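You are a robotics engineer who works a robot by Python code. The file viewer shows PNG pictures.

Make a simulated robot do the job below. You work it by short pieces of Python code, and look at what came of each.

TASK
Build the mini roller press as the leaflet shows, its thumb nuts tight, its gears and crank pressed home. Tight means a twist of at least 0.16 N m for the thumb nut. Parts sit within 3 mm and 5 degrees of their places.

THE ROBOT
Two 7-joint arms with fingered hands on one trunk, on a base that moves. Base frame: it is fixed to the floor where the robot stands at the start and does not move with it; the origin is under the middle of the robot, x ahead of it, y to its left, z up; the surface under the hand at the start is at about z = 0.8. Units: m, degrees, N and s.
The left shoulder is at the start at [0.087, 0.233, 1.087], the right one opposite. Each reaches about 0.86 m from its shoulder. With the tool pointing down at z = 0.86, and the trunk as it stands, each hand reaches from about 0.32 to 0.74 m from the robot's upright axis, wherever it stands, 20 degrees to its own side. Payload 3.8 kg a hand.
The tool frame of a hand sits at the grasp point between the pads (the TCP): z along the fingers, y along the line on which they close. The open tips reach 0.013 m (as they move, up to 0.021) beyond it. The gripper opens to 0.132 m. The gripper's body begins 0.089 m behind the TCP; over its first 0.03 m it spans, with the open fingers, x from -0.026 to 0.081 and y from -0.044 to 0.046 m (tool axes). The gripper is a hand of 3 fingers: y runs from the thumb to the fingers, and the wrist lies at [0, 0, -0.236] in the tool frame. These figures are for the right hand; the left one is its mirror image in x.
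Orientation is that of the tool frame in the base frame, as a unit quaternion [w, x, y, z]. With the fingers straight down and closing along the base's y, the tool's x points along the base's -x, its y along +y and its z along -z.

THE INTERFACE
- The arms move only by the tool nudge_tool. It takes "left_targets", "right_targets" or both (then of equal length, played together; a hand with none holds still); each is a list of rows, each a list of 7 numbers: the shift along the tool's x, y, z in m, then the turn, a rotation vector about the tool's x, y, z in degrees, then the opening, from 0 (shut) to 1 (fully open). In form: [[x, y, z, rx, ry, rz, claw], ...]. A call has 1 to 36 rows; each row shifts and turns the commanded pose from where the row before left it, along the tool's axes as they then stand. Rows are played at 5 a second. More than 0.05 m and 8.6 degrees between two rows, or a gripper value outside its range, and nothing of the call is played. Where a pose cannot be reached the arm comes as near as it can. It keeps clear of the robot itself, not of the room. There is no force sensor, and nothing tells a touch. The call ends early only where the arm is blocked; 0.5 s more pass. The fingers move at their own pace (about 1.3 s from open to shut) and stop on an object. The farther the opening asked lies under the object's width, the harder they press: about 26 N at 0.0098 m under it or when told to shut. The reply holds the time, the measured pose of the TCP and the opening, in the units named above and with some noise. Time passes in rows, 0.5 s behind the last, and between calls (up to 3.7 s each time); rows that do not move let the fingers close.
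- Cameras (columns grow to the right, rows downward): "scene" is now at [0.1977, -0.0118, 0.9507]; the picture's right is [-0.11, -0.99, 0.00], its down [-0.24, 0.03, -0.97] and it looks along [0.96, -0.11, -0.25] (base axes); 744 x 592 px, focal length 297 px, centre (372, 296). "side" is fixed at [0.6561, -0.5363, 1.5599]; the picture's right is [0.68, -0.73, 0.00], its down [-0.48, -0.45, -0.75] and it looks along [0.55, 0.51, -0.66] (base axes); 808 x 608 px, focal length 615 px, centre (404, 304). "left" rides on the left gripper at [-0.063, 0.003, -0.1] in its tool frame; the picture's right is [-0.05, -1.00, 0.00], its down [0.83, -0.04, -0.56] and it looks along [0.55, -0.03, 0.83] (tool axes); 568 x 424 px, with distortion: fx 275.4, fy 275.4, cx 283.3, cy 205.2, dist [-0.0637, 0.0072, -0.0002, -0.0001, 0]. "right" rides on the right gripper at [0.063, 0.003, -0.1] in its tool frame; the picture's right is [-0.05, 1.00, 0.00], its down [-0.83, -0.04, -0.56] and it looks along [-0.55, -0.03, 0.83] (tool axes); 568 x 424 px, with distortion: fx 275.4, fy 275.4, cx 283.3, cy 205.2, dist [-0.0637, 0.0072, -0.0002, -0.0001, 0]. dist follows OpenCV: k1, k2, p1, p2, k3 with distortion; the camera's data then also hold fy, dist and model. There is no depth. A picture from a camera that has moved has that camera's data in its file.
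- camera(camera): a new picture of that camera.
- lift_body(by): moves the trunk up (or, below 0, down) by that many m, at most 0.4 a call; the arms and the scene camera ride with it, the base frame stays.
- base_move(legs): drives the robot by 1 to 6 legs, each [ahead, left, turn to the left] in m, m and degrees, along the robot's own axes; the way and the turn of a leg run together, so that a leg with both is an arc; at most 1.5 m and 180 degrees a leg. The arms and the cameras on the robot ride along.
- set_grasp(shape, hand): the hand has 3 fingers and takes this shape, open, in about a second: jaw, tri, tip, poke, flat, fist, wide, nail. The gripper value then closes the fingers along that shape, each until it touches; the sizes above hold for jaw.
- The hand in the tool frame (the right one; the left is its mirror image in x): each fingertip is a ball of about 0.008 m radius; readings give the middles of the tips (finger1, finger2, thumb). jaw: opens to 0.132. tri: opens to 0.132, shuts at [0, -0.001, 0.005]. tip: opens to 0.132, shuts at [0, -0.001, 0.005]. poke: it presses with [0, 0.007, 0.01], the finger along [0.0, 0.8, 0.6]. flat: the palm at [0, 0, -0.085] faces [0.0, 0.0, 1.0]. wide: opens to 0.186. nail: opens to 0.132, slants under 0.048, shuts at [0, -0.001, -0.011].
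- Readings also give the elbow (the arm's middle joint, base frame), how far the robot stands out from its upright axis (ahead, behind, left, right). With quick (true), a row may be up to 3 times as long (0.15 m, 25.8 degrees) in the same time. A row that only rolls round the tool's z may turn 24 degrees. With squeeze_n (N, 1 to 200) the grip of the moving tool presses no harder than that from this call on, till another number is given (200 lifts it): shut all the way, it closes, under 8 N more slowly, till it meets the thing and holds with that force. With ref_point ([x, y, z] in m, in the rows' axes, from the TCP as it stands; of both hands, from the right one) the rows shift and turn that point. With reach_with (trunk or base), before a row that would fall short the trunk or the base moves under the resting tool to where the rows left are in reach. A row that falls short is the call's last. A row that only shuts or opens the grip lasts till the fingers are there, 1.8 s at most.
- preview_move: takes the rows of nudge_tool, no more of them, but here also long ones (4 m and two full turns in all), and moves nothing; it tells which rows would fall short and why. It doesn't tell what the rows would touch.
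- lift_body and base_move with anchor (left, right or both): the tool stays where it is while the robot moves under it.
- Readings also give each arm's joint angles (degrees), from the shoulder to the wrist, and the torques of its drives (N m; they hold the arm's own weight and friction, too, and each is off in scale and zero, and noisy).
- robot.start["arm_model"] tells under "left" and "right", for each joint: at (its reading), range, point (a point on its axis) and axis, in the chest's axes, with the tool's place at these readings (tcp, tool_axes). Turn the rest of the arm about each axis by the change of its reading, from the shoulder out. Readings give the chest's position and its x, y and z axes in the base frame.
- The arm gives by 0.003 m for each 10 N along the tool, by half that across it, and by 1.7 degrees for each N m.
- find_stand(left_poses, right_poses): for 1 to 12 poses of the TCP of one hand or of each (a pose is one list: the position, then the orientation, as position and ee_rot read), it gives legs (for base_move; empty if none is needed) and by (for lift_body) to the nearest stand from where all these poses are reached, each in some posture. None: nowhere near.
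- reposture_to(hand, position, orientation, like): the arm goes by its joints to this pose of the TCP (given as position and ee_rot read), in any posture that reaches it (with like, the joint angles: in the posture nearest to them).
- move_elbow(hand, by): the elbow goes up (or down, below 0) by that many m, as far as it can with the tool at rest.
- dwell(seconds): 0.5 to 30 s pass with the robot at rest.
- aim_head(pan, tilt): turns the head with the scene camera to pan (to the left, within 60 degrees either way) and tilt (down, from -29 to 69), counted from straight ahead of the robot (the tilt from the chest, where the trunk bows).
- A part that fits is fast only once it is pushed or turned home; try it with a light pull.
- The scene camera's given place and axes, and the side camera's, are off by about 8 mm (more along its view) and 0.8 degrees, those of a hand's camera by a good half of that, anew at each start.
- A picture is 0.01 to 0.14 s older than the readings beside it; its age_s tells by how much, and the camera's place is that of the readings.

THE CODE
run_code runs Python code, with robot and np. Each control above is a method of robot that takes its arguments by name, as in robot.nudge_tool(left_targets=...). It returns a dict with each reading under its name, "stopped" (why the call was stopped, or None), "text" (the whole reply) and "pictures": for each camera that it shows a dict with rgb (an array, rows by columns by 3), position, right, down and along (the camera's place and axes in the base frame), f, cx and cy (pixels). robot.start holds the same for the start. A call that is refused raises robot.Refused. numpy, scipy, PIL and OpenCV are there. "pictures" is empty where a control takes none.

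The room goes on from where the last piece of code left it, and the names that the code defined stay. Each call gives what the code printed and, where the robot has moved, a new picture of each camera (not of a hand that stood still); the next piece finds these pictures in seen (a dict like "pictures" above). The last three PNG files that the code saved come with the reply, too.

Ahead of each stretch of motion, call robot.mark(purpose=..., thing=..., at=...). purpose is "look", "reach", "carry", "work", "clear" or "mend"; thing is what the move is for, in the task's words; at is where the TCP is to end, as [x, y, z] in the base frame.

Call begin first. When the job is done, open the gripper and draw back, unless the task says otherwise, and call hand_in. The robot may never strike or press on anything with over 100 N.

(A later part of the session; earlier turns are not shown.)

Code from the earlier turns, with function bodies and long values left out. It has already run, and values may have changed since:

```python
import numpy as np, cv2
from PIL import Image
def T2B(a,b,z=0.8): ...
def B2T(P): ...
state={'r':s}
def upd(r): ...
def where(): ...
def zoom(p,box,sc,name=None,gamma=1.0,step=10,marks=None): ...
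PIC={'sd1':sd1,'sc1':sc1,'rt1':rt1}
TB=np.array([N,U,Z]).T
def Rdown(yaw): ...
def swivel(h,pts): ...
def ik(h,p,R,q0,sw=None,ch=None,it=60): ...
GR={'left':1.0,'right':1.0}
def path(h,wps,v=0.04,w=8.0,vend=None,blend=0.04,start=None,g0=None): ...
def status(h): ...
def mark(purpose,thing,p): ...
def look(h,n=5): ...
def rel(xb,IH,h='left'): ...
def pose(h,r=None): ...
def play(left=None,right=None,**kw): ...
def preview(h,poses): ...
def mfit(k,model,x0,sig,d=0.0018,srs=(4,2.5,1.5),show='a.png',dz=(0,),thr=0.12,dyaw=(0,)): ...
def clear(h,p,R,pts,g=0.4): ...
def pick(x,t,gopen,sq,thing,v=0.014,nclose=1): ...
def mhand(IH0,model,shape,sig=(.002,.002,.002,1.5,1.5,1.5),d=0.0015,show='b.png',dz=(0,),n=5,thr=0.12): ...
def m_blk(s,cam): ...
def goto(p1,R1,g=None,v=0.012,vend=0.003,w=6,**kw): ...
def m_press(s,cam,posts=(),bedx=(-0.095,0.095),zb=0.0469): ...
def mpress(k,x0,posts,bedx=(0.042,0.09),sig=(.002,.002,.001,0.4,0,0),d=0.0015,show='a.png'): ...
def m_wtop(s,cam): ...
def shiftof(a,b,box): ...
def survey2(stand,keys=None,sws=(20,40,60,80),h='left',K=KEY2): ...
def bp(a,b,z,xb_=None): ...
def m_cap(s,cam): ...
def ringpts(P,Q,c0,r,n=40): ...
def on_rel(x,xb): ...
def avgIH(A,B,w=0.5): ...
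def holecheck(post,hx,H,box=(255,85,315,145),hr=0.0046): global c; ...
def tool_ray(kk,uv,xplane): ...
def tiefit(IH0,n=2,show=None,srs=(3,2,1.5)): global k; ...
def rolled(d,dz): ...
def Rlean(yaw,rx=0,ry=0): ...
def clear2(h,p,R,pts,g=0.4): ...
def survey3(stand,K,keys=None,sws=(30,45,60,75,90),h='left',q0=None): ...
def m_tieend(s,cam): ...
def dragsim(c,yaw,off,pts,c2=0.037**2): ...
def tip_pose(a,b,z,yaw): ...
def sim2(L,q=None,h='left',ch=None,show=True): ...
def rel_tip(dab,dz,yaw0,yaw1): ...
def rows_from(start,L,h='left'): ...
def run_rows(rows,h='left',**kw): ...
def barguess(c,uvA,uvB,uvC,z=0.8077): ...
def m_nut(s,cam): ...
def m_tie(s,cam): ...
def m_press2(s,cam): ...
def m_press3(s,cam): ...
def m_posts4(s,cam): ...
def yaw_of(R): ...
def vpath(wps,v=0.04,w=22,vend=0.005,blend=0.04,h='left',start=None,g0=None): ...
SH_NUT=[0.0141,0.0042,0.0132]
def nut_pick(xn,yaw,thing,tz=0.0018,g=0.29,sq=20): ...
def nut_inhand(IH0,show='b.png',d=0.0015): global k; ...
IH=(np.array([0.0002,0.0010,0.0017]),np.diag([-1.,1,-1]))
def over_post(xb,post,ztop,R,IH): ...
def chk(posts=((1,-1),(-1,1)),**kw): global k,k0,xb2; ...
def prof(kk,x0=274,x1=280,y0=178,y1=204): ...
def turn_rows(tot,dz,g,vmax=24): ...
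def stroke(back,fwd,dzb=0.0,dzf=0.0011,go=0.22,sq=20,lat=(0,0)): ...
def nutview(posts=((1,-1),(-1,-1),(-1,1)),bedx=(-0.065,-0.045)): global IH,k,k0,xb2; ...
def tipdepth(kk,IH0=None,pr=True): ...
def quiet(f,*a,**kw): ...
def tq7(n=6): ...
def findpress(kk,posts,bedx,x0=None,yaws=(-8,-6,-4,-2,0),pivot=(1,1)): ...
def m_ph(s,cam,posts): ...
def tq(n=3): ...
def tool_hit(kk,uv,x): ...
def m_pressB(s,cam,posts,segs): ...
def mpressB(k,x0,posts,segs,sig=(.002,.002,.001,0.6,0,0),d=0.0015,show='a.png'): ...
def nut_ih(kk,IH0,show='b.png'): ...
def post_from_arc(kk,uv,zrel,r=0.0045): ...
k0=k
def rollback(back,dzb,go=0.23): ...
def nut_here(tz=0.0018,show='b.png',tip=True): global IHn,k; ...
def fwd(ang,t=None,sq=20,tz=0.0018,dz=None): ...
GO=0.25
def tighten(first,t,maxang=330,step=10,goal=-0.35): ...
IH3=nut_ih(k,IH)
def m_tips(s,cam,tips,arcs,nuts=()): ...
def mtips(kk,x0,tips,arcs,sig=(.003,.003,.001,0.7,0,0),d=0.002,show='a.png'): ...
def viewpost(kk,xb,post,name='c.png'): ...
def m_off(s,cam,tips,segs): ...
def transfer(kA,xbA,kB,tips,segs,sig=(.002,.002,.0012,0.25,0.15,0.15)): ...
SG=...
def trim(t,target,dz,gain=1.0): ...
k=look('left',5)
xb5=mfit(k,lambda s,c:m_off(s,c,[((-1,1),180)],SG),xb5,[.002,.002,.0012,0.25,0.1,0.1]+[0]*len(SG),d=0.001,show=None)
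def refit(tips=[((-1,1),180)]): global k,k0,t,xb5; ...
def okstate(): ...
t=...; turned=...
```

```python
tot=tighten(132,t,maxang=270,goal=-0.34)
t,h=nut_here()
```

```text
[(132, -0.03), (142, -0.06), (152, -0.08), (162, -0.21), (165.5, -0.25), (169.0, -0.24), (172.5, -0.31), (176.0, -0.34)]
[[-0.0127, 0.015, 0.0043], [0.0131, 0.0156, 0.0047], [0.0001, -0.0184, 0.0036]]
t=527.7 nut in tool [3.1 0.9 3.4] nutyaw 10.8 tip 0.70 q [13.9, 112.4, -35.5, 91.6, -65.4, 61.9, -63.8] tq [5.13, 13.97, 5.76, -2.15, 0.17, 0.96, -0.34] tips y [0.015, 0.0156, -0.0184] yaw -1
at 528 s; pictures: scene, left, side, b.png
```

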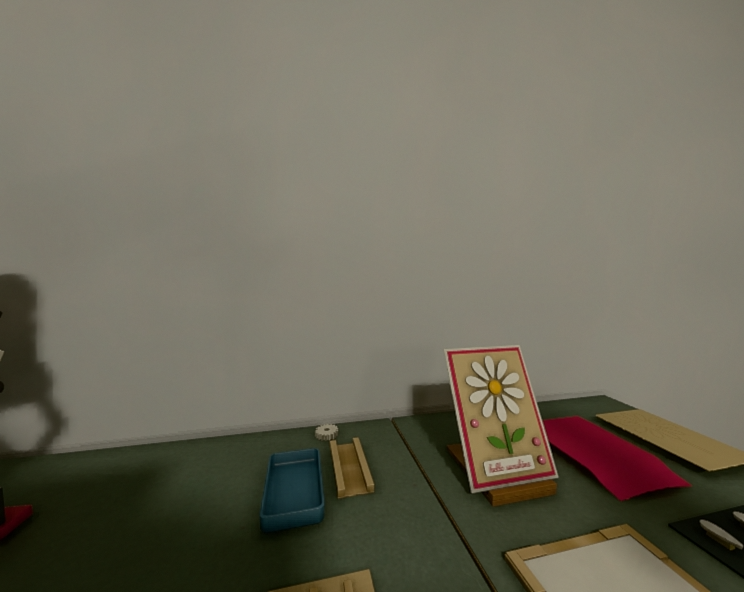

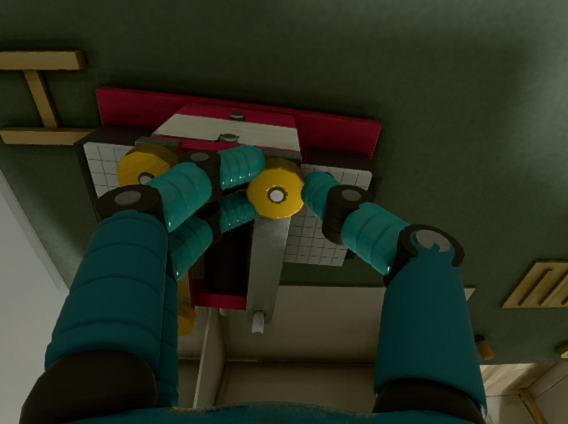

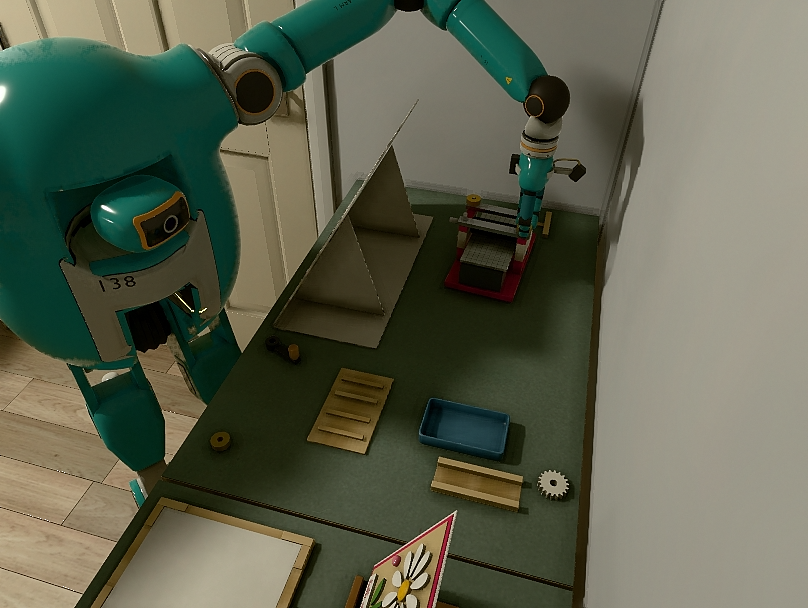

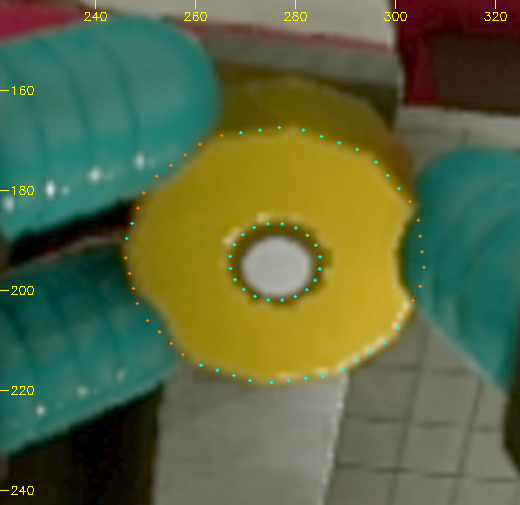

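```python
p,R=pose('left'); y0=yaw_of(R); print(where(), y0, state['r'].get('stands out'), [k_ for k_ in state['r'].keys()])
for yw in (-80,-45,-20,0):
    p1=T2B(0.075,0.066,0.885); R1=Rdown(yw)
    L=path('left',[(p+[0,0,0.05],R,0.29),(T2B(0.40,0.33,0.97),Rdown(yw*0.4),0.29),(T2B(0.20,0.12,0.94),Rdown(yw*0.8),0.29),(p1,R1,0.29),(T2B(0.070,0.0675,0.8155),R1,0.29)],v=0.045,w=8,g0=0.29)
    print(yw); sim2(L); preview('left',L)
```

```text
base a,b,hrel [-0.176  0.261] -35.8
None -0.9357140102543621 [0.383, 0.28, 0.674, 0.619] ['stopped', 'text', 'time', 'left_position', 'left_ee_rot', 'left_width', 'left_shape', 'left_fingertips', 'left_joint angles', 'left_joint torques', 'left_elbow', 'right_position', 'right_ee_rot', 'right_width', 'right_shape', 'right_fingertips', 'right_joint angles', 'right_joint torques', 'right_elbow', "left joints allow a turn about the tool's z of", 'trunk travel left (down, up)', 'robot x, y, heading', 'stands out', 'chest position', 'chest axes', 'head pan, tilt', 'pictures']
-80
20 rows q [  63.   23.  -68.  110. -120.   99.  -41.] sw -25 maxdq 9 {'leaf': (-0.036, 'upper', 19), 'back': (0.066, 'cam', 0), 'far': (0.126, 'elbow', 3)}
preview: every row is in reach
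-45
20 rows q [  63.   22.  -67.  110. -121.  100.   -7.] sw -26 maxdq 9 {'leaf': (-0.036, 'upper', 19), 'back': (0.066, 'cam', 0), 'far': (0.126, 'elbow', 3)}
preview: every row is in reach
-20
20 rows q [  62.   22.  -66.  110. -121.  101.   18.] sw -27 maxdq 9 {'leaf': (-0.036, 'upper', 19), 'back': (0.066, 'cam', 0), 'far': (0.126, 'elbow', 3)}
preview: every row is in reach
0
20 rows q [  61.   22.  -66.  110. -122.  101.   37.] sw -28 maxdq 10 {'leaf': (-0.036, 'upper', 19), 'back': (0.066, 'cam', 0), 'far': (0.126, 'elbow', 3)}
preview: every row is in reach
at 528 s; pictures: scene, side
```

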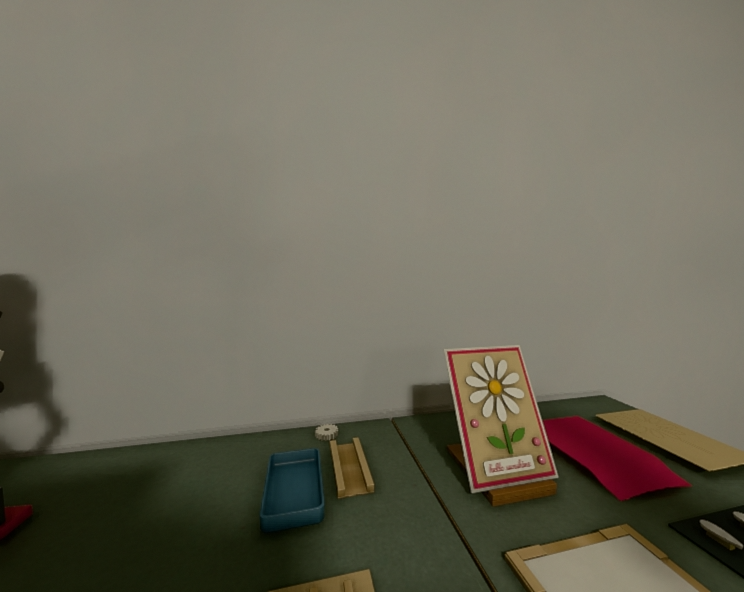

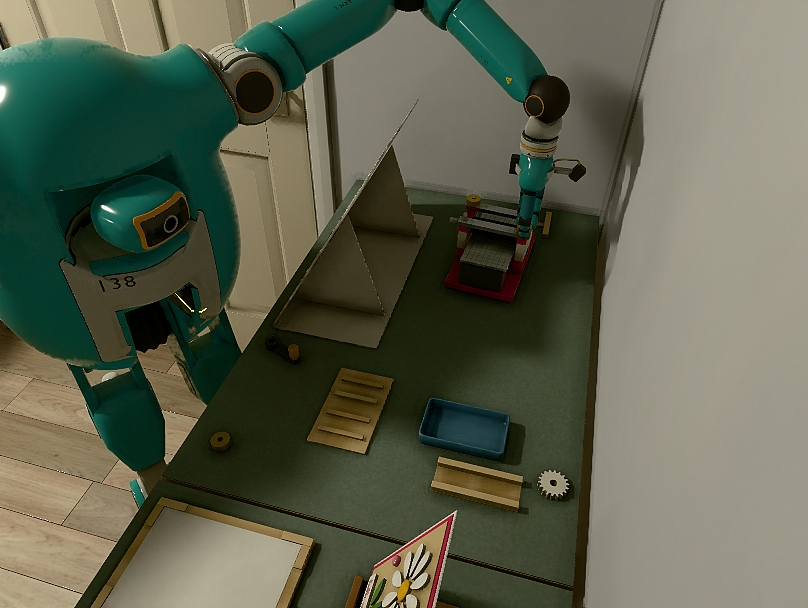

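```python
R1=Rdown(-30)
for P in ((0.30,0.22,0.96),(0.20,0.12,0.94),(0.075,0.066,0.885),(0.070,0.0675,0.8155)):
  for sw in (-25,-10,5,20,35,50):
    q1,e,pts=ik('left',T2B(*P),R1,np.array([63,22,-67,110,-121,100,10.]),sw,None)
    print(P,sw,q1.round(0),round(e,4),clear2('left',T2B(*P),R1,pts)['leaf'],B2T(pts[3]).round(3))
q=np.array(state['r']['left_joint angles'])
L=path('left',[(p+[0,0,0.05],R,0.29),(T2B(0.40,0.33,0.97),Rdown(-12),0.29),(T2B(0.20,0.12,0.94),Rdown(-24),0.29),(p1,R1,0.29),(T2B(0.070,0.0675,0.8155),R1,0.29)],v=0.045,w=8,g0=0.29)
for pp,RR,g in L:
    q,e,pts=ik('left',pp,RR,q,None,None); print(B2T(pp).round(3),q.round(0),'%.0f'%swivel('left',pts),clear2('left',pp,RR,pts)['leaf'])
```

```text
(0.3, 0.22, 0.96) -25 [  55.   57.  -30.  115. -101.  113.  -26.] 0.0 (np.float64(0.01), 'upper') [0.29  0.498 1.087]
(0.3, 0.22, 0.96) -10 [ 64.  67. -46. 115. -94.  99. -24.] 0.0 (np.float64(0.054), 'upper') [0.3   0.515 1.149]
(0.3, 0.22, 0.96) 5 [ 80.  73. -68. 116. -87.  86. -24.] 0.0 (np.float64(0.097), 'upper') [0.3   0.518 1.215]
(0.3, 0.22, 0.96) 20 [101.  75. -96. 116. -80.  72. -26.] 0.0 (np.float64(0.1), 'brk') [0.292 0.507 1.281]
(0.3, 0.22, 0.96) 35 [ 121.   71. -121.  116.  -72.   59.  -29.] 0.0 (np.float64(0.1), 'brk') [0.275 0.481 1.341]
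(0.3, 0.22, 0.96) 50 [ 135.   63. -141.  115.  -62.   47.  -36.] 0.0 (np.float64(0.1), 'brk') [0.251 0.443 1.389]
(0.2, 0.12, 0.94) -25 [  66.   40.  -46.  115. -104.  111.   -6.] 0.0 (np.float64(0.004), 'upper') [0.288 0.388 1.078]
(0.2, 0.12, 0.94) -10 [ 76.  48. -60. 115. -97.  98.  -4.] 0.0 (np.float64(0.049), 'upper') [0.305 0.398 1.14 ]
(0.2, 0.12, 0.94) 5 [ 89.  53. -76. 116. -90.  84.  -3.] 0.0 (np.float64(0.092), 'upper') [0.309 0.397 1.205]
(0.2, 0.12, 0.94) 20 [104.  54. -94. 116. -83.  71.  -4.] 0.0 (np.float64(0.131), 'upper') [0.299 0.386 1.27 ]
(0.2, 0.12, 0.94) 35 [ 118.   51. -111.  115.  -75.   58.   -6.] 0.0 (np.float64(0.152), 'palm') [0.276 0.366 1.329]
(0.2, 0.12, 0.94) 50 [ 129.   45. -127.  115.  -65.   45.  -12.] 0.0 (np.float64(0.152), 'palm') [0.241 0.338 1.377]
(0.075, 0.066, 0.885) -25 [  69.   23.  -61.  114. -112.  106.   11.] 0.0 (np.float64(-0.024), 'upper') [0.246 0.301 1.05 ]
(0.075, 0.066, 0.885) -10 [  80.   28.  -72.  114. -104.   93.   16.] 0.0 (np.float64(0.023), 'upper') [0.267 0.295 1.111]
(0.075, 0.066, 0.885) 5 [ 91.  31. -84. 114. -97.  80.  18.] 0.0001 (np.float64(0.072), 'upper') [0.273 0.284 1.175]
(0.075, 0.066, 0.885) 20 [103.  31. -96. 114. -90.  67.  19.] 0.0 (np.float64(0.116), 'upper') [0.262 0.268 1.238]
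(0.075, 0.066, 0.885) 35 [ 115.   28. -108.  114.  -83.   54.   18.] 0.0 (np.float64(0.154), 'upper') [0.236 0.25  1.294]
(0.075, 0.066, 0.885) 50 [ 126.   24. -119.  114.  -74.   41.   14.] 0.0 (np.float64(0.183), 'upper') [0.195 0.23  1.341]
(0.07, 0.0675, 0.8155) -25 [  63.   23.  -67.  110. -120.   99.    8.] 0.0001 (np.float64(-0.036), 'upper') [0.234 0.315 1.018]
(0.07, 0.0675, 0.8155) -10 [  74.   26.  -79.  110. -112.   88.   14.] 0.0 (np.float64(-0.005), 'upper') [0.257 0.299 1.075]
(0.07, 0.0675, 0.8155) 5 [  86.   27.  -90.  110. -105.   75.   18.] 0.0001 (np.float64(0.041), 'upper') [0.265 0.279 1.135]
(0.07, 0.0675, 0.8155) 20 [  98.   26. -102.  110.  -99.   63.   21.] 0.0 (np.float64(0.086), 'upper') [0.256 0.254 1.193]
(0.07, 0.0675, 0.8155) 35 [ 108.   22. -113.  110.  -92.   50.   23.] 0.0 (np.float64(0.126), 'upper') [0.232 0.228 1.245]
(0.07, 0.0675, 0.8155) 50 [ 119.   17. -123.  110.  -84.   37.   22.] 0.0 (np.float64(0.16), 'upper') [0.194 0.202 1.288]
[0.436 0.578 0.944] [ 15. 115. -35.  91. -62.  64. -66.] 37 (np.float64(0.16), 'upper')
[0.434 0.565 0.97 ] [ 16. 117. -33.  93. -61.  66. -64.] 36 (np.float64(0.166), 'upper')
[0.428 0.522 0.971] [ 17. 112. -26.  97. -69.  71. -56.] 28 (np.float64(0.155), 'upper')
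[0.421 0.478 0.971] [ 22. 104. -20. 100. -78.  81. -48.] 15 (np.float64(0.127), 'upper')
[0.415 0.435 0.97 ] [ 30.  94. -20. 102. -85.  89. -42.] 4 (np.float64(0.093), 'upper')
[0.409 0.391 0.97 ] [ 39.  87. -23. 104. -89.  95. -37.] -4 (np.float64(0.07), 'upper')
[0.401 0.348 0.97 ] [ 46.  80. -27. 104. -93.  99. -33.] -9 (np.float64(0.055), 'upper')
[0.381 0.311 0.967] [ 50.  75. -30. 107. -94. 102. -29.] -12 (np.float64(0.047), 'upper')
[0.351 0.278 0.963] [ 52.  71. -32. 111. -96. 103. -23.] -14 (np.float64(0.04), 'upper')
[0.32  0.246 0.958] [ 55.  66. -34. 114. -97. 105. -17.] -16 (np.float64(0.033), 'upper')
[0.29  0.214 0.953] [ 58.  60. -38. 116. -98. 107. -12.] -19 (np.float64(0.027), 'upper')
[0.26  0.183 0.949] [  61.   54.  -41.  117. -100.  108.   -7.] -20 (np.float64(0.021), 'upper')
[0.229 0.151 0.944] [  64.   48.  -44.  116. -102.  109.   -3.] -22 (np.float64(0.016), 'upper')
[0.197 0.123 0.937] [  66.   41.  -47.  116. -104.  109.    1.] -23 (np.float64(0.008), 'upper')
[0.161 0.103 0.923] [  67.   36.  -51.  116. -106.  109.    4.] -24 (np.float64(-0.004), 'upper')
[0.123 0.087 0.906] [  67.   30.  -55.  116. -109.  108.    8.] -25 (np.float64(-0.017), 'upper')
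[0.088 0.072 0.888] [  67.   25.  -59.  114. -112.  107.   10.] -26 (np.float64(-0.028), 'upper')
[0.073 0.067 0.859] [  65.   22.  -62.  113. -116.  105.   10.] -27 (np.float64(-0.034), 'upper')
[0.071 0.067 0.832] [  63.   22.  -65.  111. -119.  102.    8.] -27 (np.float64(-0.035), 'upper')
[0.07  0.068 0.816] [  62.   22.  -66.  110. -121.  101.    8.] -27 (np.float64(-0.036), 'upper')
at 528 s; pictures: none, as the robot has not moved
```

```python
p,R=pose('left'); mark('clear','thumb nut',p+[0,0,0.045])
upd(robot.nudge_tool(left_targets=[[0,0,0,0,0,0,0.29]])); GR['left']=0.29
p,R=pose('left'); pm=T2B(0.40,0.39,0.975)
L=path('left',[(p+[0,0,0.05],R,0.29),(pm,Rdown(-12),0.29)],v=0.04,w=8,vend=0.012)
mark('reach','thumb nut',T2B(0.070,0.0675,0.8155))
sim2(L); play(left=L)
r=upd(robot.move_elbow(hand='left',by=0.15)); status('left')
p1=T2B(0.075,0.066,0.885)
L=path('left',[(T2B(0.20,0.13,0.94),Rdown(-24),0.29),(p1,R1,0.29)],v=0.04,w=8,vend=0.006)
q=sim2(L); sim2(path('left',[(T2B(0.070,0.0675,0.8155),R1,0.29)],v=0.013,start=L[-1][:2]),q); preview('left',L)
```

```text
8 rows q [ 38.  88. -23. 106. -88.  95. -39.] sw -3 maxdq 9 {'leaf': (0.074, 'upper', 7), 'back': (0.07, 'cam', 0), 'far': (0.126, 'elbow', 3)}
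["left joints allow a turn about the tool's z of: [130.0, -210.0]"]
left t=530.9 TCP [0.3999 0.3896 0.9743] yaw -11.9 tilt 0.3 w 0.0384 q [39.2, 88.5, -24.8, 105.7, -88.4, 94.4, -38.5] sw -2 {'leaf': (0.06, 'elbow'), 'back': (0.102, 'cam'), 'far': (0.137, 'elbow')}
   tips [[-0.0126, 0.0273, 0.0056], [0.0114, 0.027, 0.005], [-0.0001, -0.0295, 0.0037]] tq [7.78, 10.99, 7.28, -0.51, 0.07, -0.14, 0.02]
   err mm [-0.1 -0.4 -0.7] deg [-0.23 -0.11 -0.07]
left t=534.0 TCP [0.4005 0.389  0.9761] yaw -11.9 tilt 0.3 w 0.0384 q [132.4, 92.0, -143.1, 105.5, -69.6, 62.8, -44.9] sw 34 {'leaf': (0.164, 'upper'), 'back': (0.102, 'cam'), 'far': (0.179, 'elbow')}
   tips [[-0.0126, 0.0273, 0.0056], [0.0114, 0.027, 0.005], [-0.0001, -0.0295, 0.0037]] tq [8.62, -3.65, 6.02, -2.68, 0.02, 0.04, -0.01]
15 rows q [ 127.   22. -120.  113.  -71.   39.   13.] sw 53 maxdq 6 {'leaf': (0.078, 'brk', 4), 'back': (0.115, 'cam', 0), 'far': (0.208, 'elbow', 0)}
8 rows q [ 121.   14. -126.  109.  -80.   32.   20.] sw 56 maxdq 1 {'leaf': (0.173, 'upper', 7), 'back': (0.351, 'elbow', 0), 'far': (0.372, 'upper', 0)}
preview: every row is in reach
at 534 s; pictures: scene, left, side
```

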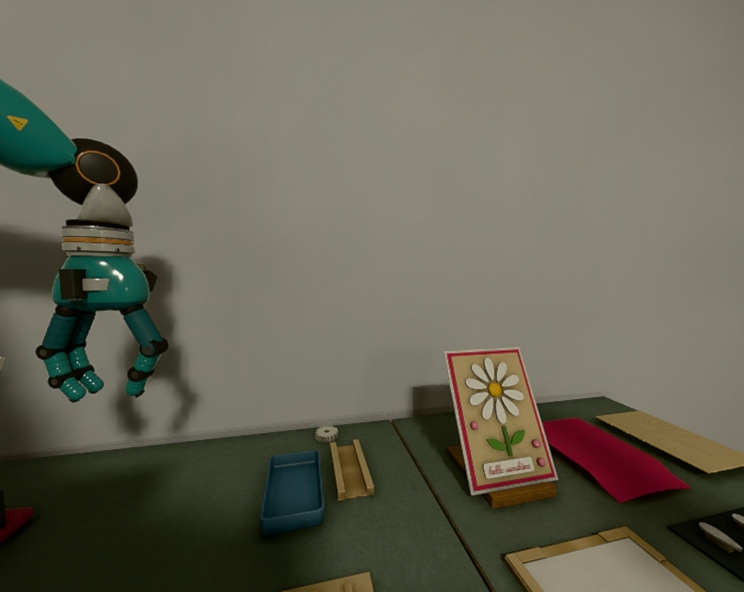

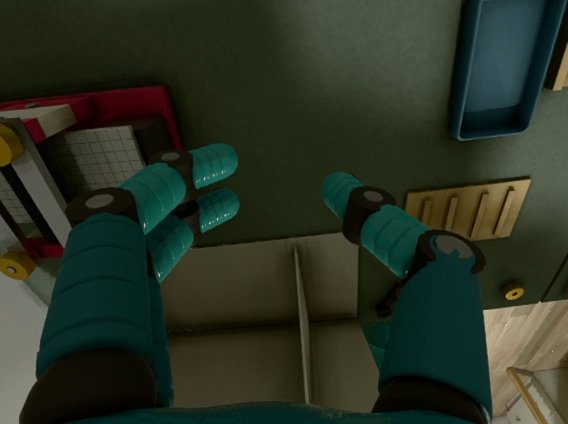

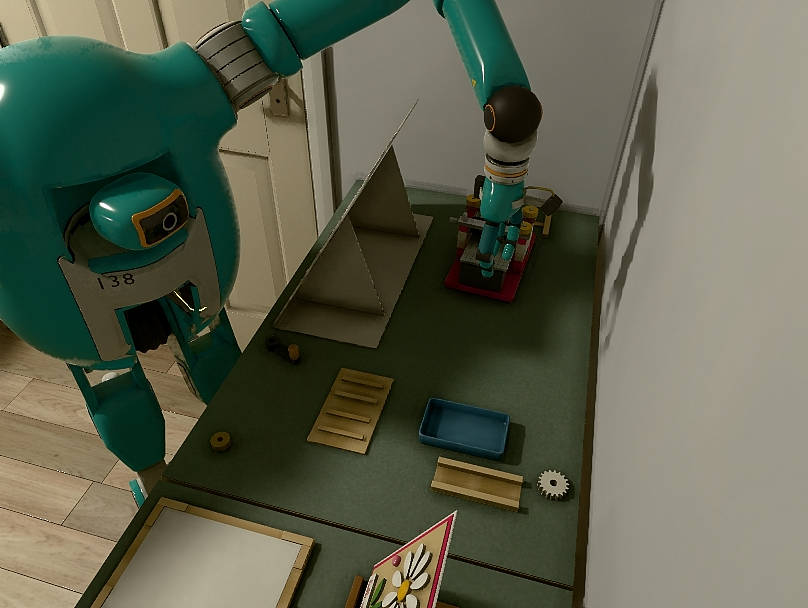

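```python
play(left=L)
k=look('left',5)
xn=mfit(k,m_nut,np.r_[0.070,0.0675,0.8137,0,0,0,SH_NUT],[.003,.003,0.001,15,0.1,0.1,0,0,0],d=0.003,dyaw=(0,-10,10),show='b.png')
L=path('left',[(T2B(*xn[:3])+[0,0,0.0018],R1,0.29)],v=0.013); sim2(L); preview('left',L)
```

```text
["left joints allow a turn about the tool's z of: [190.0, -240.0]"]
left t=537.5 TCP [0.0739 0.0667 0.8861] yaw -30.0 tilt 0.2 w 0.0384 q [116.7, 28.0, -109.2, 114.1, -81.9, 52.0, 17.8] sw 37 {'leaf': (0.144, 'upper'), 'back': (0.283, 'elbow'), 'far': (0.359, 'upper')}
   tips [[-0.0126, 0.0273, 0.0056], [0.0114, 0.027, 0.005], [-0.0001, -0.0295, 0.0037]] tq [12.95, 4.18, 5.52, -1.42, -0.11, -0.13, 0.04]
   err mm [-1.1  0.7  1.1] deg [ 0.    0.16 -0.05]
fit [0.0688, 0.0673, 0.8139, -14.9093, -0.0089, -0.0038, 0.0141, 0.0042, 0.0132] 
  sd [0.0002, 0.0001, 0.0005, 1.2276, 0.0998, 0.0997, 0.0, 0.0, 0.0] n 68 / 68 med|e| 0.12
8 rows q [ 110.   22. -115.  110.  -91.   47.   23.] sw 38 maxdq 2 {'leaf': (0.133, 'upper', 7), 'back': (0.306, 'elbow', 0), 'far': (0.374, 'upper', 0)}
preview: every row is in reach
at 537 s; pictures: scene, left, side, b.png
```

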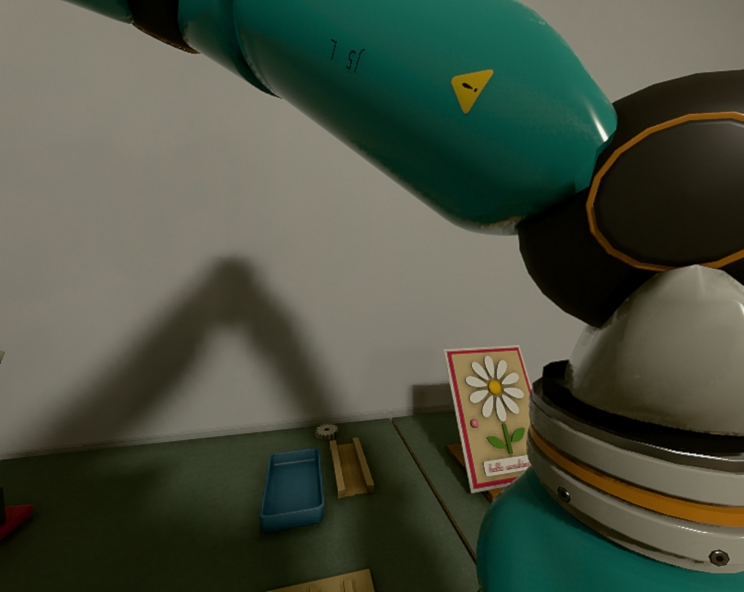

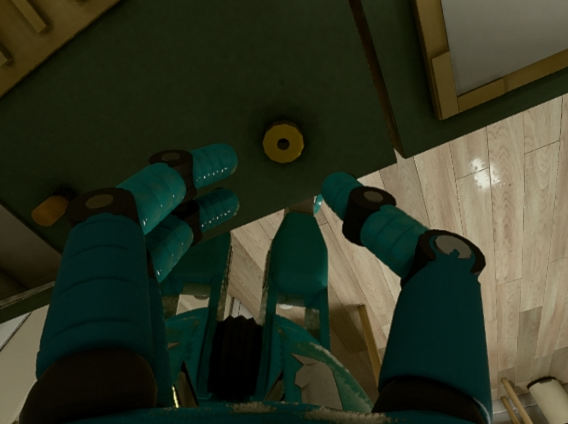

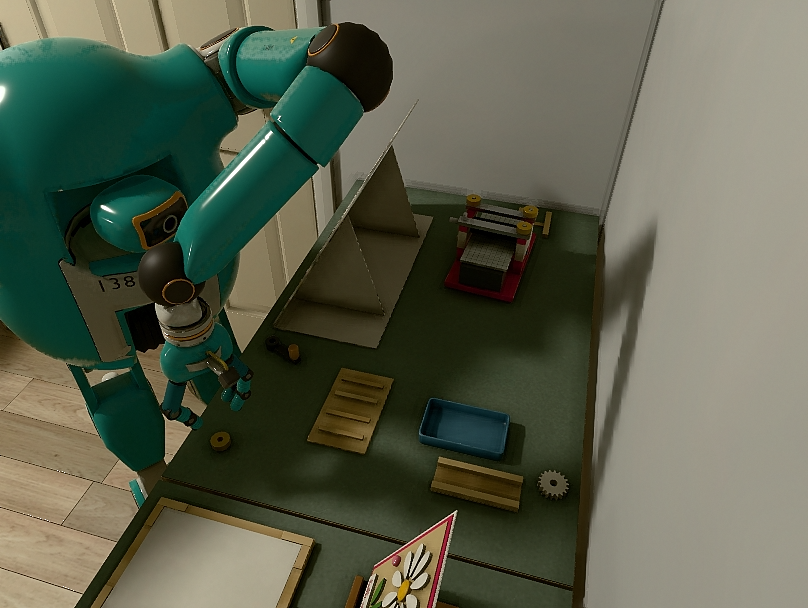

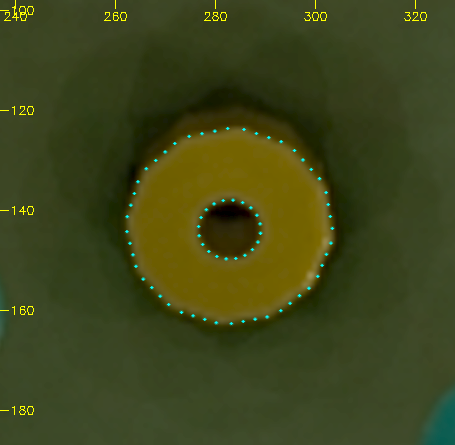

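```python
xn[2]=0.8139
nut_pick(xn,-30,'thumb nut')
w=state['r']['left_width']; assert 0.012<w<0.03
XB=np.array([0.3807,0.6119,0.8162,-5.0,0,0])
post=(-1,-1); p,R=pose('left'); R2=Rdown(90)
p2=over_post(XB,post,0.1044+0.0138+0.036,R2,IH)
L=path('left',[(p+TB@[0.005,0,0.07],R,0),(T2B(0.22,0.13,0.95),Rdown(0),0),(T2B(0.36,0.34,0.975),Rdown(45),0),(p2,R2,0)],v=0.04,w=8,vend=0.005)
q=sim2(L); ok=preview('left',L)
```

```text
["left joints allow a turn about the tool's z of: [190.0, -150.0]"]
left t=539.5 TCP [0.0697 0.0669 0.817 ] yaw -30.0 tilt 0.2 w 0.0384 q [110.2, 21.7, -114.6, 109.7, -90.4, 47.3, 22.4] sw 38 {'leaf': (0.118, 'upper'), 'back': (0.288, 'elbow'), 'far': (0.359, 'upper')}
   tips [[-0.0126, 0.0273, 0.0056], [0.0114, 0.027, 0.005], [-0.0001, -0.0295, 0.0037]] tq [12.68, 4.04, 5.09, -1.03, -0.08, -0.11, 0.04]
   err mm [ 0.9 -0.4  1.3] deg [ 0.    0.16 -0.05]
left t=541.2 TCP [0.0698 0.0669 0.817 ] yaw -30.0 tilt 0.2 w 0.0175 q [110.2, 21.7, -114.6, 109.7, -90.5, 47.3, 22.4] sw 38 {'leaf': (0.118, 'upper'), 'back': (0.288, 'elbow'), 'far': (0.359, 'upper')}
   tips [[-0.0121, 0.0153, 0.0049], [0.0112, 0.0161, 0.0052], [0.0, -0.018, 0.004]] tq [12.58, 3.93, 5.27, -1.07, 0.0, -0.04, 0.02]
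21 rows q [ 127.  139. -123.  117.  -90.   90.   38.] sw 0 maxdq 9 {'leaf': (0.088, 'palm', 9), 'back': (0.169, 'cam', 12), 'far': (0.055, 'elbow', 20)}
preview: every row is in reach
at 541 s; pictures: scene, left, side
```

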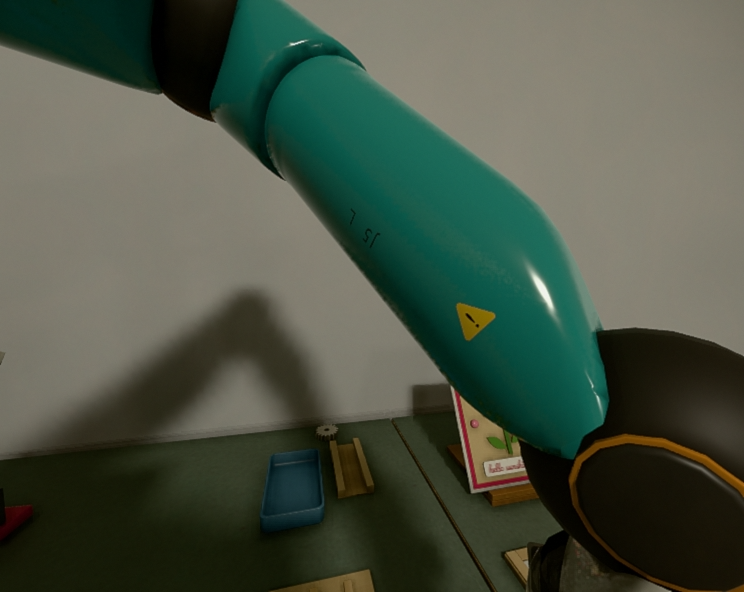

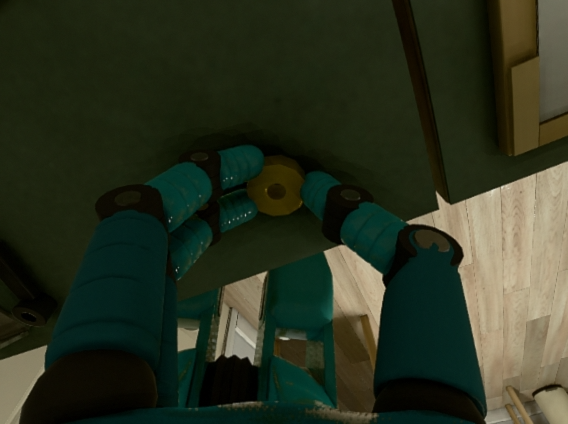

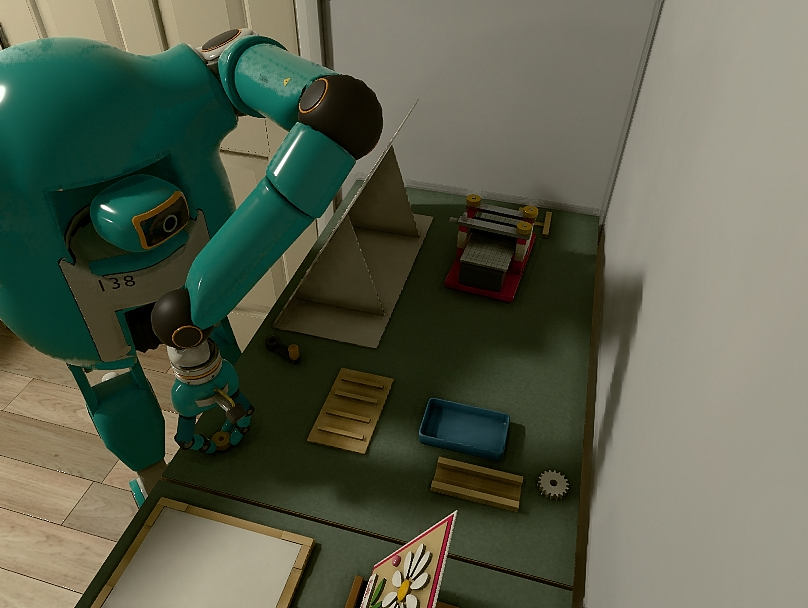

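```python
mark('carry','thumb nut',p2)
play(left=L)
k=look('left',5); IH3=nut_ih(k,IH)
zoom(PIC[k],(0,0,568,424),2,'c.png',gamma=0.7,step=20)
p,R=pose('left'); pz=p-[0,0,0.045]
def rollsim(seq,pz,y0,q=None):
    L=[]; y=y0
    for a in seq:
        n=int(abs(a)/12)+1
        L+=[(pz,Rdown(y-a*(i+1)/n),0) for i in range(n)]; y-=a
        q=sim2(L,q); L=[]
    return q
q=sim2(path('left',[(pz,R,0)],v=0.01)); rollsim([190,-330,330,-330],pz,90,q)
```

```text
["left joints allow a turn about the tool's z of: [200.0, -130.0]"]
left t=545.9 TCP [0.3244 0.5894 0.9694] yaw 89.5 tilt 0.5 w 0.0175 q [116.2, 136.8, -117.9, 117.6, -86.1, 83.1, 36.6] sw 7 {'leaf': (0.082, 'fing'), 'back': (0.203, 'fing'), 'far': (0.033, 'elbow')}
   tips [[-0.0121, 0.0153, 0.0049], [0.0112, 0.0161, 0.0052], [0.0, -0.018, 0.004]] tq [0.53, -4.55, 6.58, -1.33, 0.0, -0.14, -0.04]
   err mm [ 1.   1.3 -2.7] deg [0.25 0.41 0.49]
fit [0.3239, 0.5858, 0.9659, 69.941, -0.3587, -0.271, 0.0141, 0.0042, 0.0132] 
  sd [0.0001, 0.0003, 0.0004, 1.3608, 0.368, 0.3881, 0.0, 0.0, 0.0] n 44 / 68 med|e| 0.09
in hand t [1.3 0.7 3. ] rot [ 0.06 -0.83 19.61]
7 rows q [ 116.  135. -126.  117.  -89.   74.   37.] sw 14 maxdq 2 {'leaf': (0.091, 'palm', 1), 'back': (0.216, 'palm', 0), 'far': (0.057, 'elbow', 0)}
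16 rows q [ 116.  134. -127.  117.  -89.   75. -152.] sw 14 maxdq 12 {'leaf': (0.091, 'brk', 6), 'back': (0.178, 'cam', 6), 'far': (0.06, 'elbow', 0)}
28 rows q [ 41. 129. -73. 118. -67.  48. 172.] sw 47 maxdq 74 {'leaf': (0.062, 'cam', 22), 'back': (0.178, 'cam', 7), 'far': (0.06, 'elbow', 0)}
28 rows q [  66.  128.  -92.  118.  -75.   56. -155.] sw 37 maxdq 12 {'leaf': (0.062, 'cam', 3), 'back': (0.178, 'cam', 18), 'far': (0.092, 'elbow', 27)}
28 rows q [ 41. 129. -73. 118. -67.  48. 172.] sw 47 maxdq 12 {'leaf': (0.062, 'cam', 22), 'back': (0.178, 'cam', 7), 'far': (0.093, 'elbow', 0)}
at 546 s; pictures: scene, left, side, b.png, c.png
```

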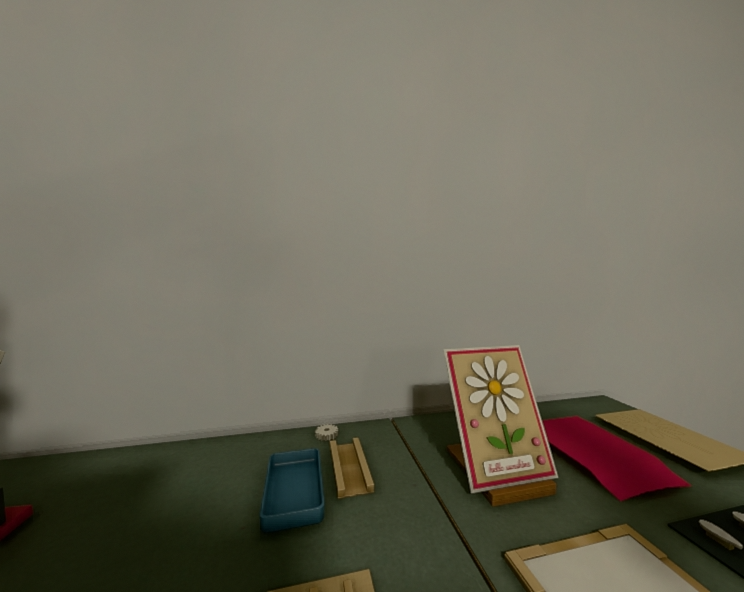

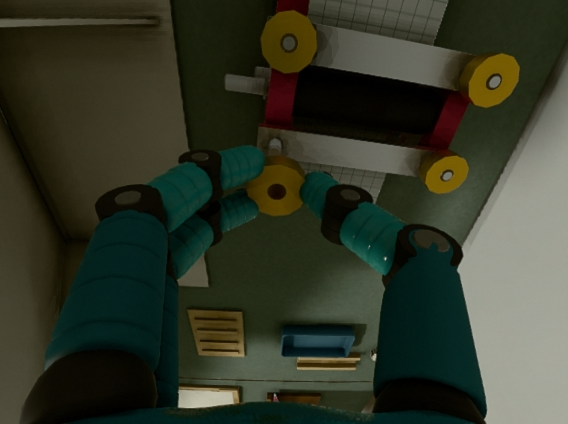

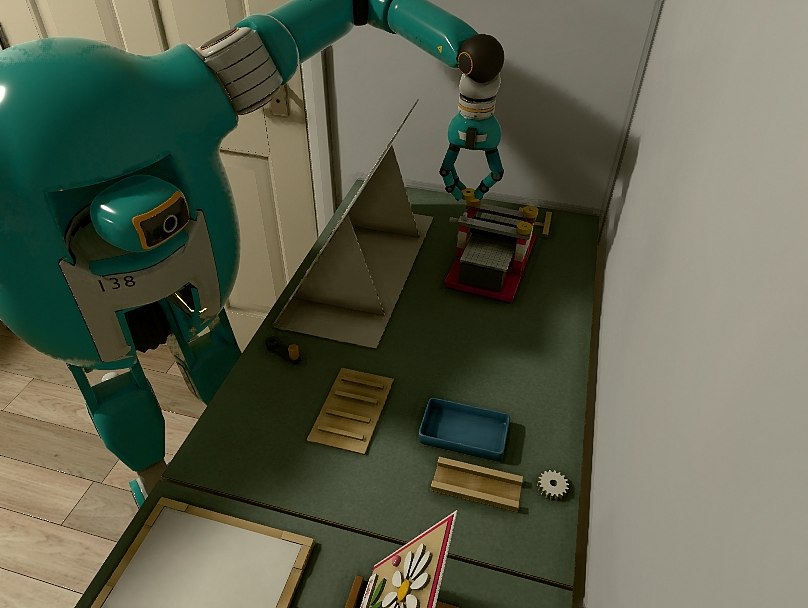

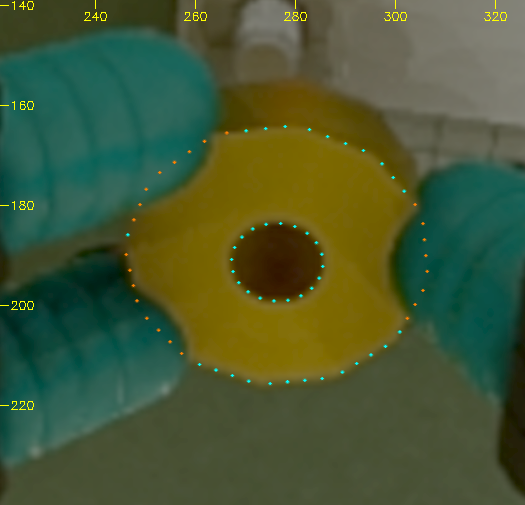

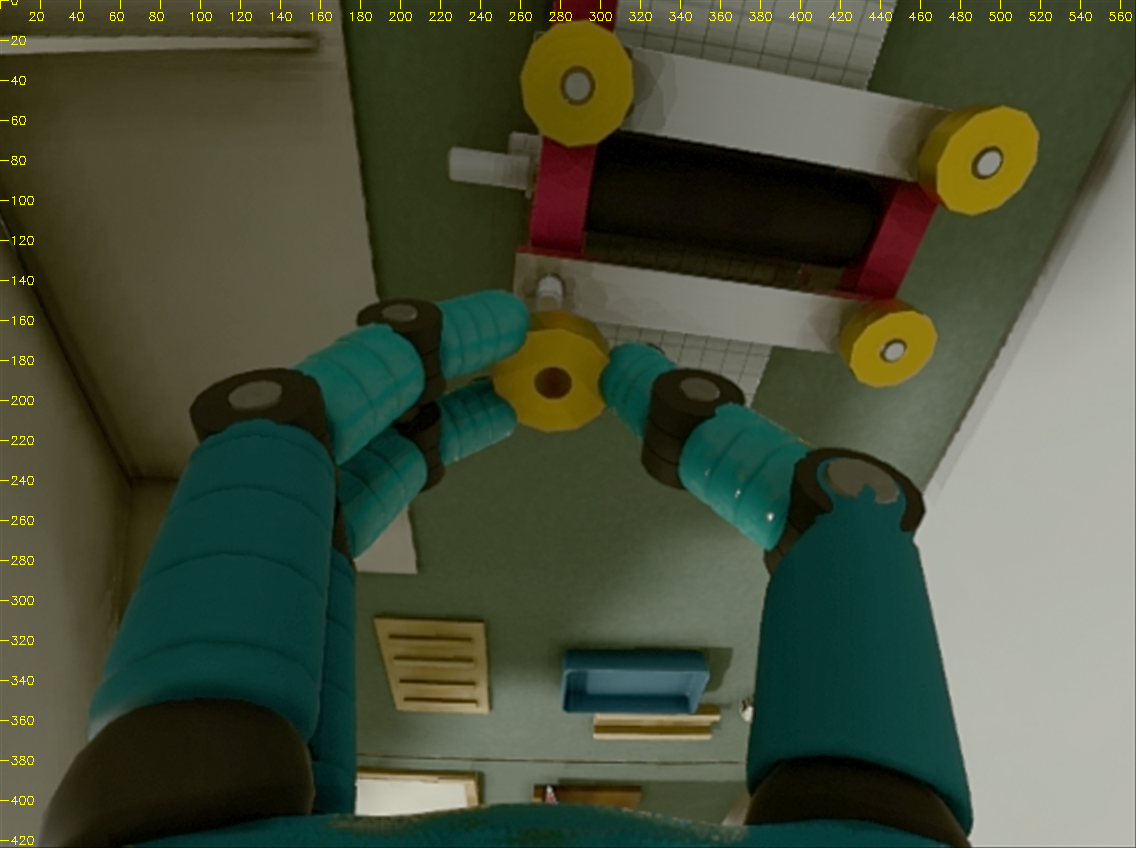

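```python
T4=[((1,-1),180),((1,1),180),((-1,1),180),((-1,-1),180)]
xb3=mtips(k,XB,T4,[],sig=(.003,.003,.002,0.7,0.15,0.15)); rel(xb3,IH3); KSH=k
p,R=pose('left'); p1=over_post(xb3,post,0.1225,R,IH3)
play(left=path('left',[(p1+[0,0,0.016],R,0),(p1,R,0)],v=0.009,vend=0.003,blend=0.005))
k=look('left',5)
xb5=mtips(k,xb3,T4[:3],[],sig=(.002,.002,.002,0.4,0.1,0.1),d=0.001); t,e=rel(xb5,IH3)
viewpost(k,xb5,post)
```

```text
fit [0.3797, 0.6097, 0.8166, -5.0977, 0.1115, 0.0137, 0.0] 
  sd [0.0002, 0.0002, 0.0002, 0.0435, 0.1211, 0.1122, 0.0] n 80 / 80 med|e| 0.22
part on base mm [-53.83 -28.7  149.24] yaw,pitch,roll [94.64  0.58 -0.28]
["left joints allow a turn about the tool's z of: [210.0, -130.0]"]
left t=547.4 TCP [0.3224 0.5888 0.9418] yaw 89.9 tilt 0.5 w 0.0175 q [111.9, 135.2, -120.5, 118.0, -86.9, 76.0, 37.4] sw 13 {'leaf': (0.09, 'fing'), 'back': (0.205, 'fing'), 'far': (0.036, 'elbow')}
   tips [[-0.0121, 0.0153, 0.0049], [0.0112, 0.0161, 0.0052], [0.0, -0.018, 0.004]] tq [0.63, -3.67, 6.49, -0.7, -0.08, -0.13, 0.04]
   err mm [ 0.   1.7 -0.4] deg [ 0.08 -0.14 -0.33]
fit [0.3795, 0.6124, 0.817, -5.0743, 0.1675, 0.0947, 0.0] 
  sd [0.0002, 0.0002, 0.0001, 0.0402, 0.1031, 0.0819, 0.0] n 60 / 60 med|e| 0.24
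part on base mm [-55.75 -29.4  121.81] yaw,pitch,roll [95.01  0.53 -0.33]
at 547 s; pictures: scene, left, side, a.png, c.png
```

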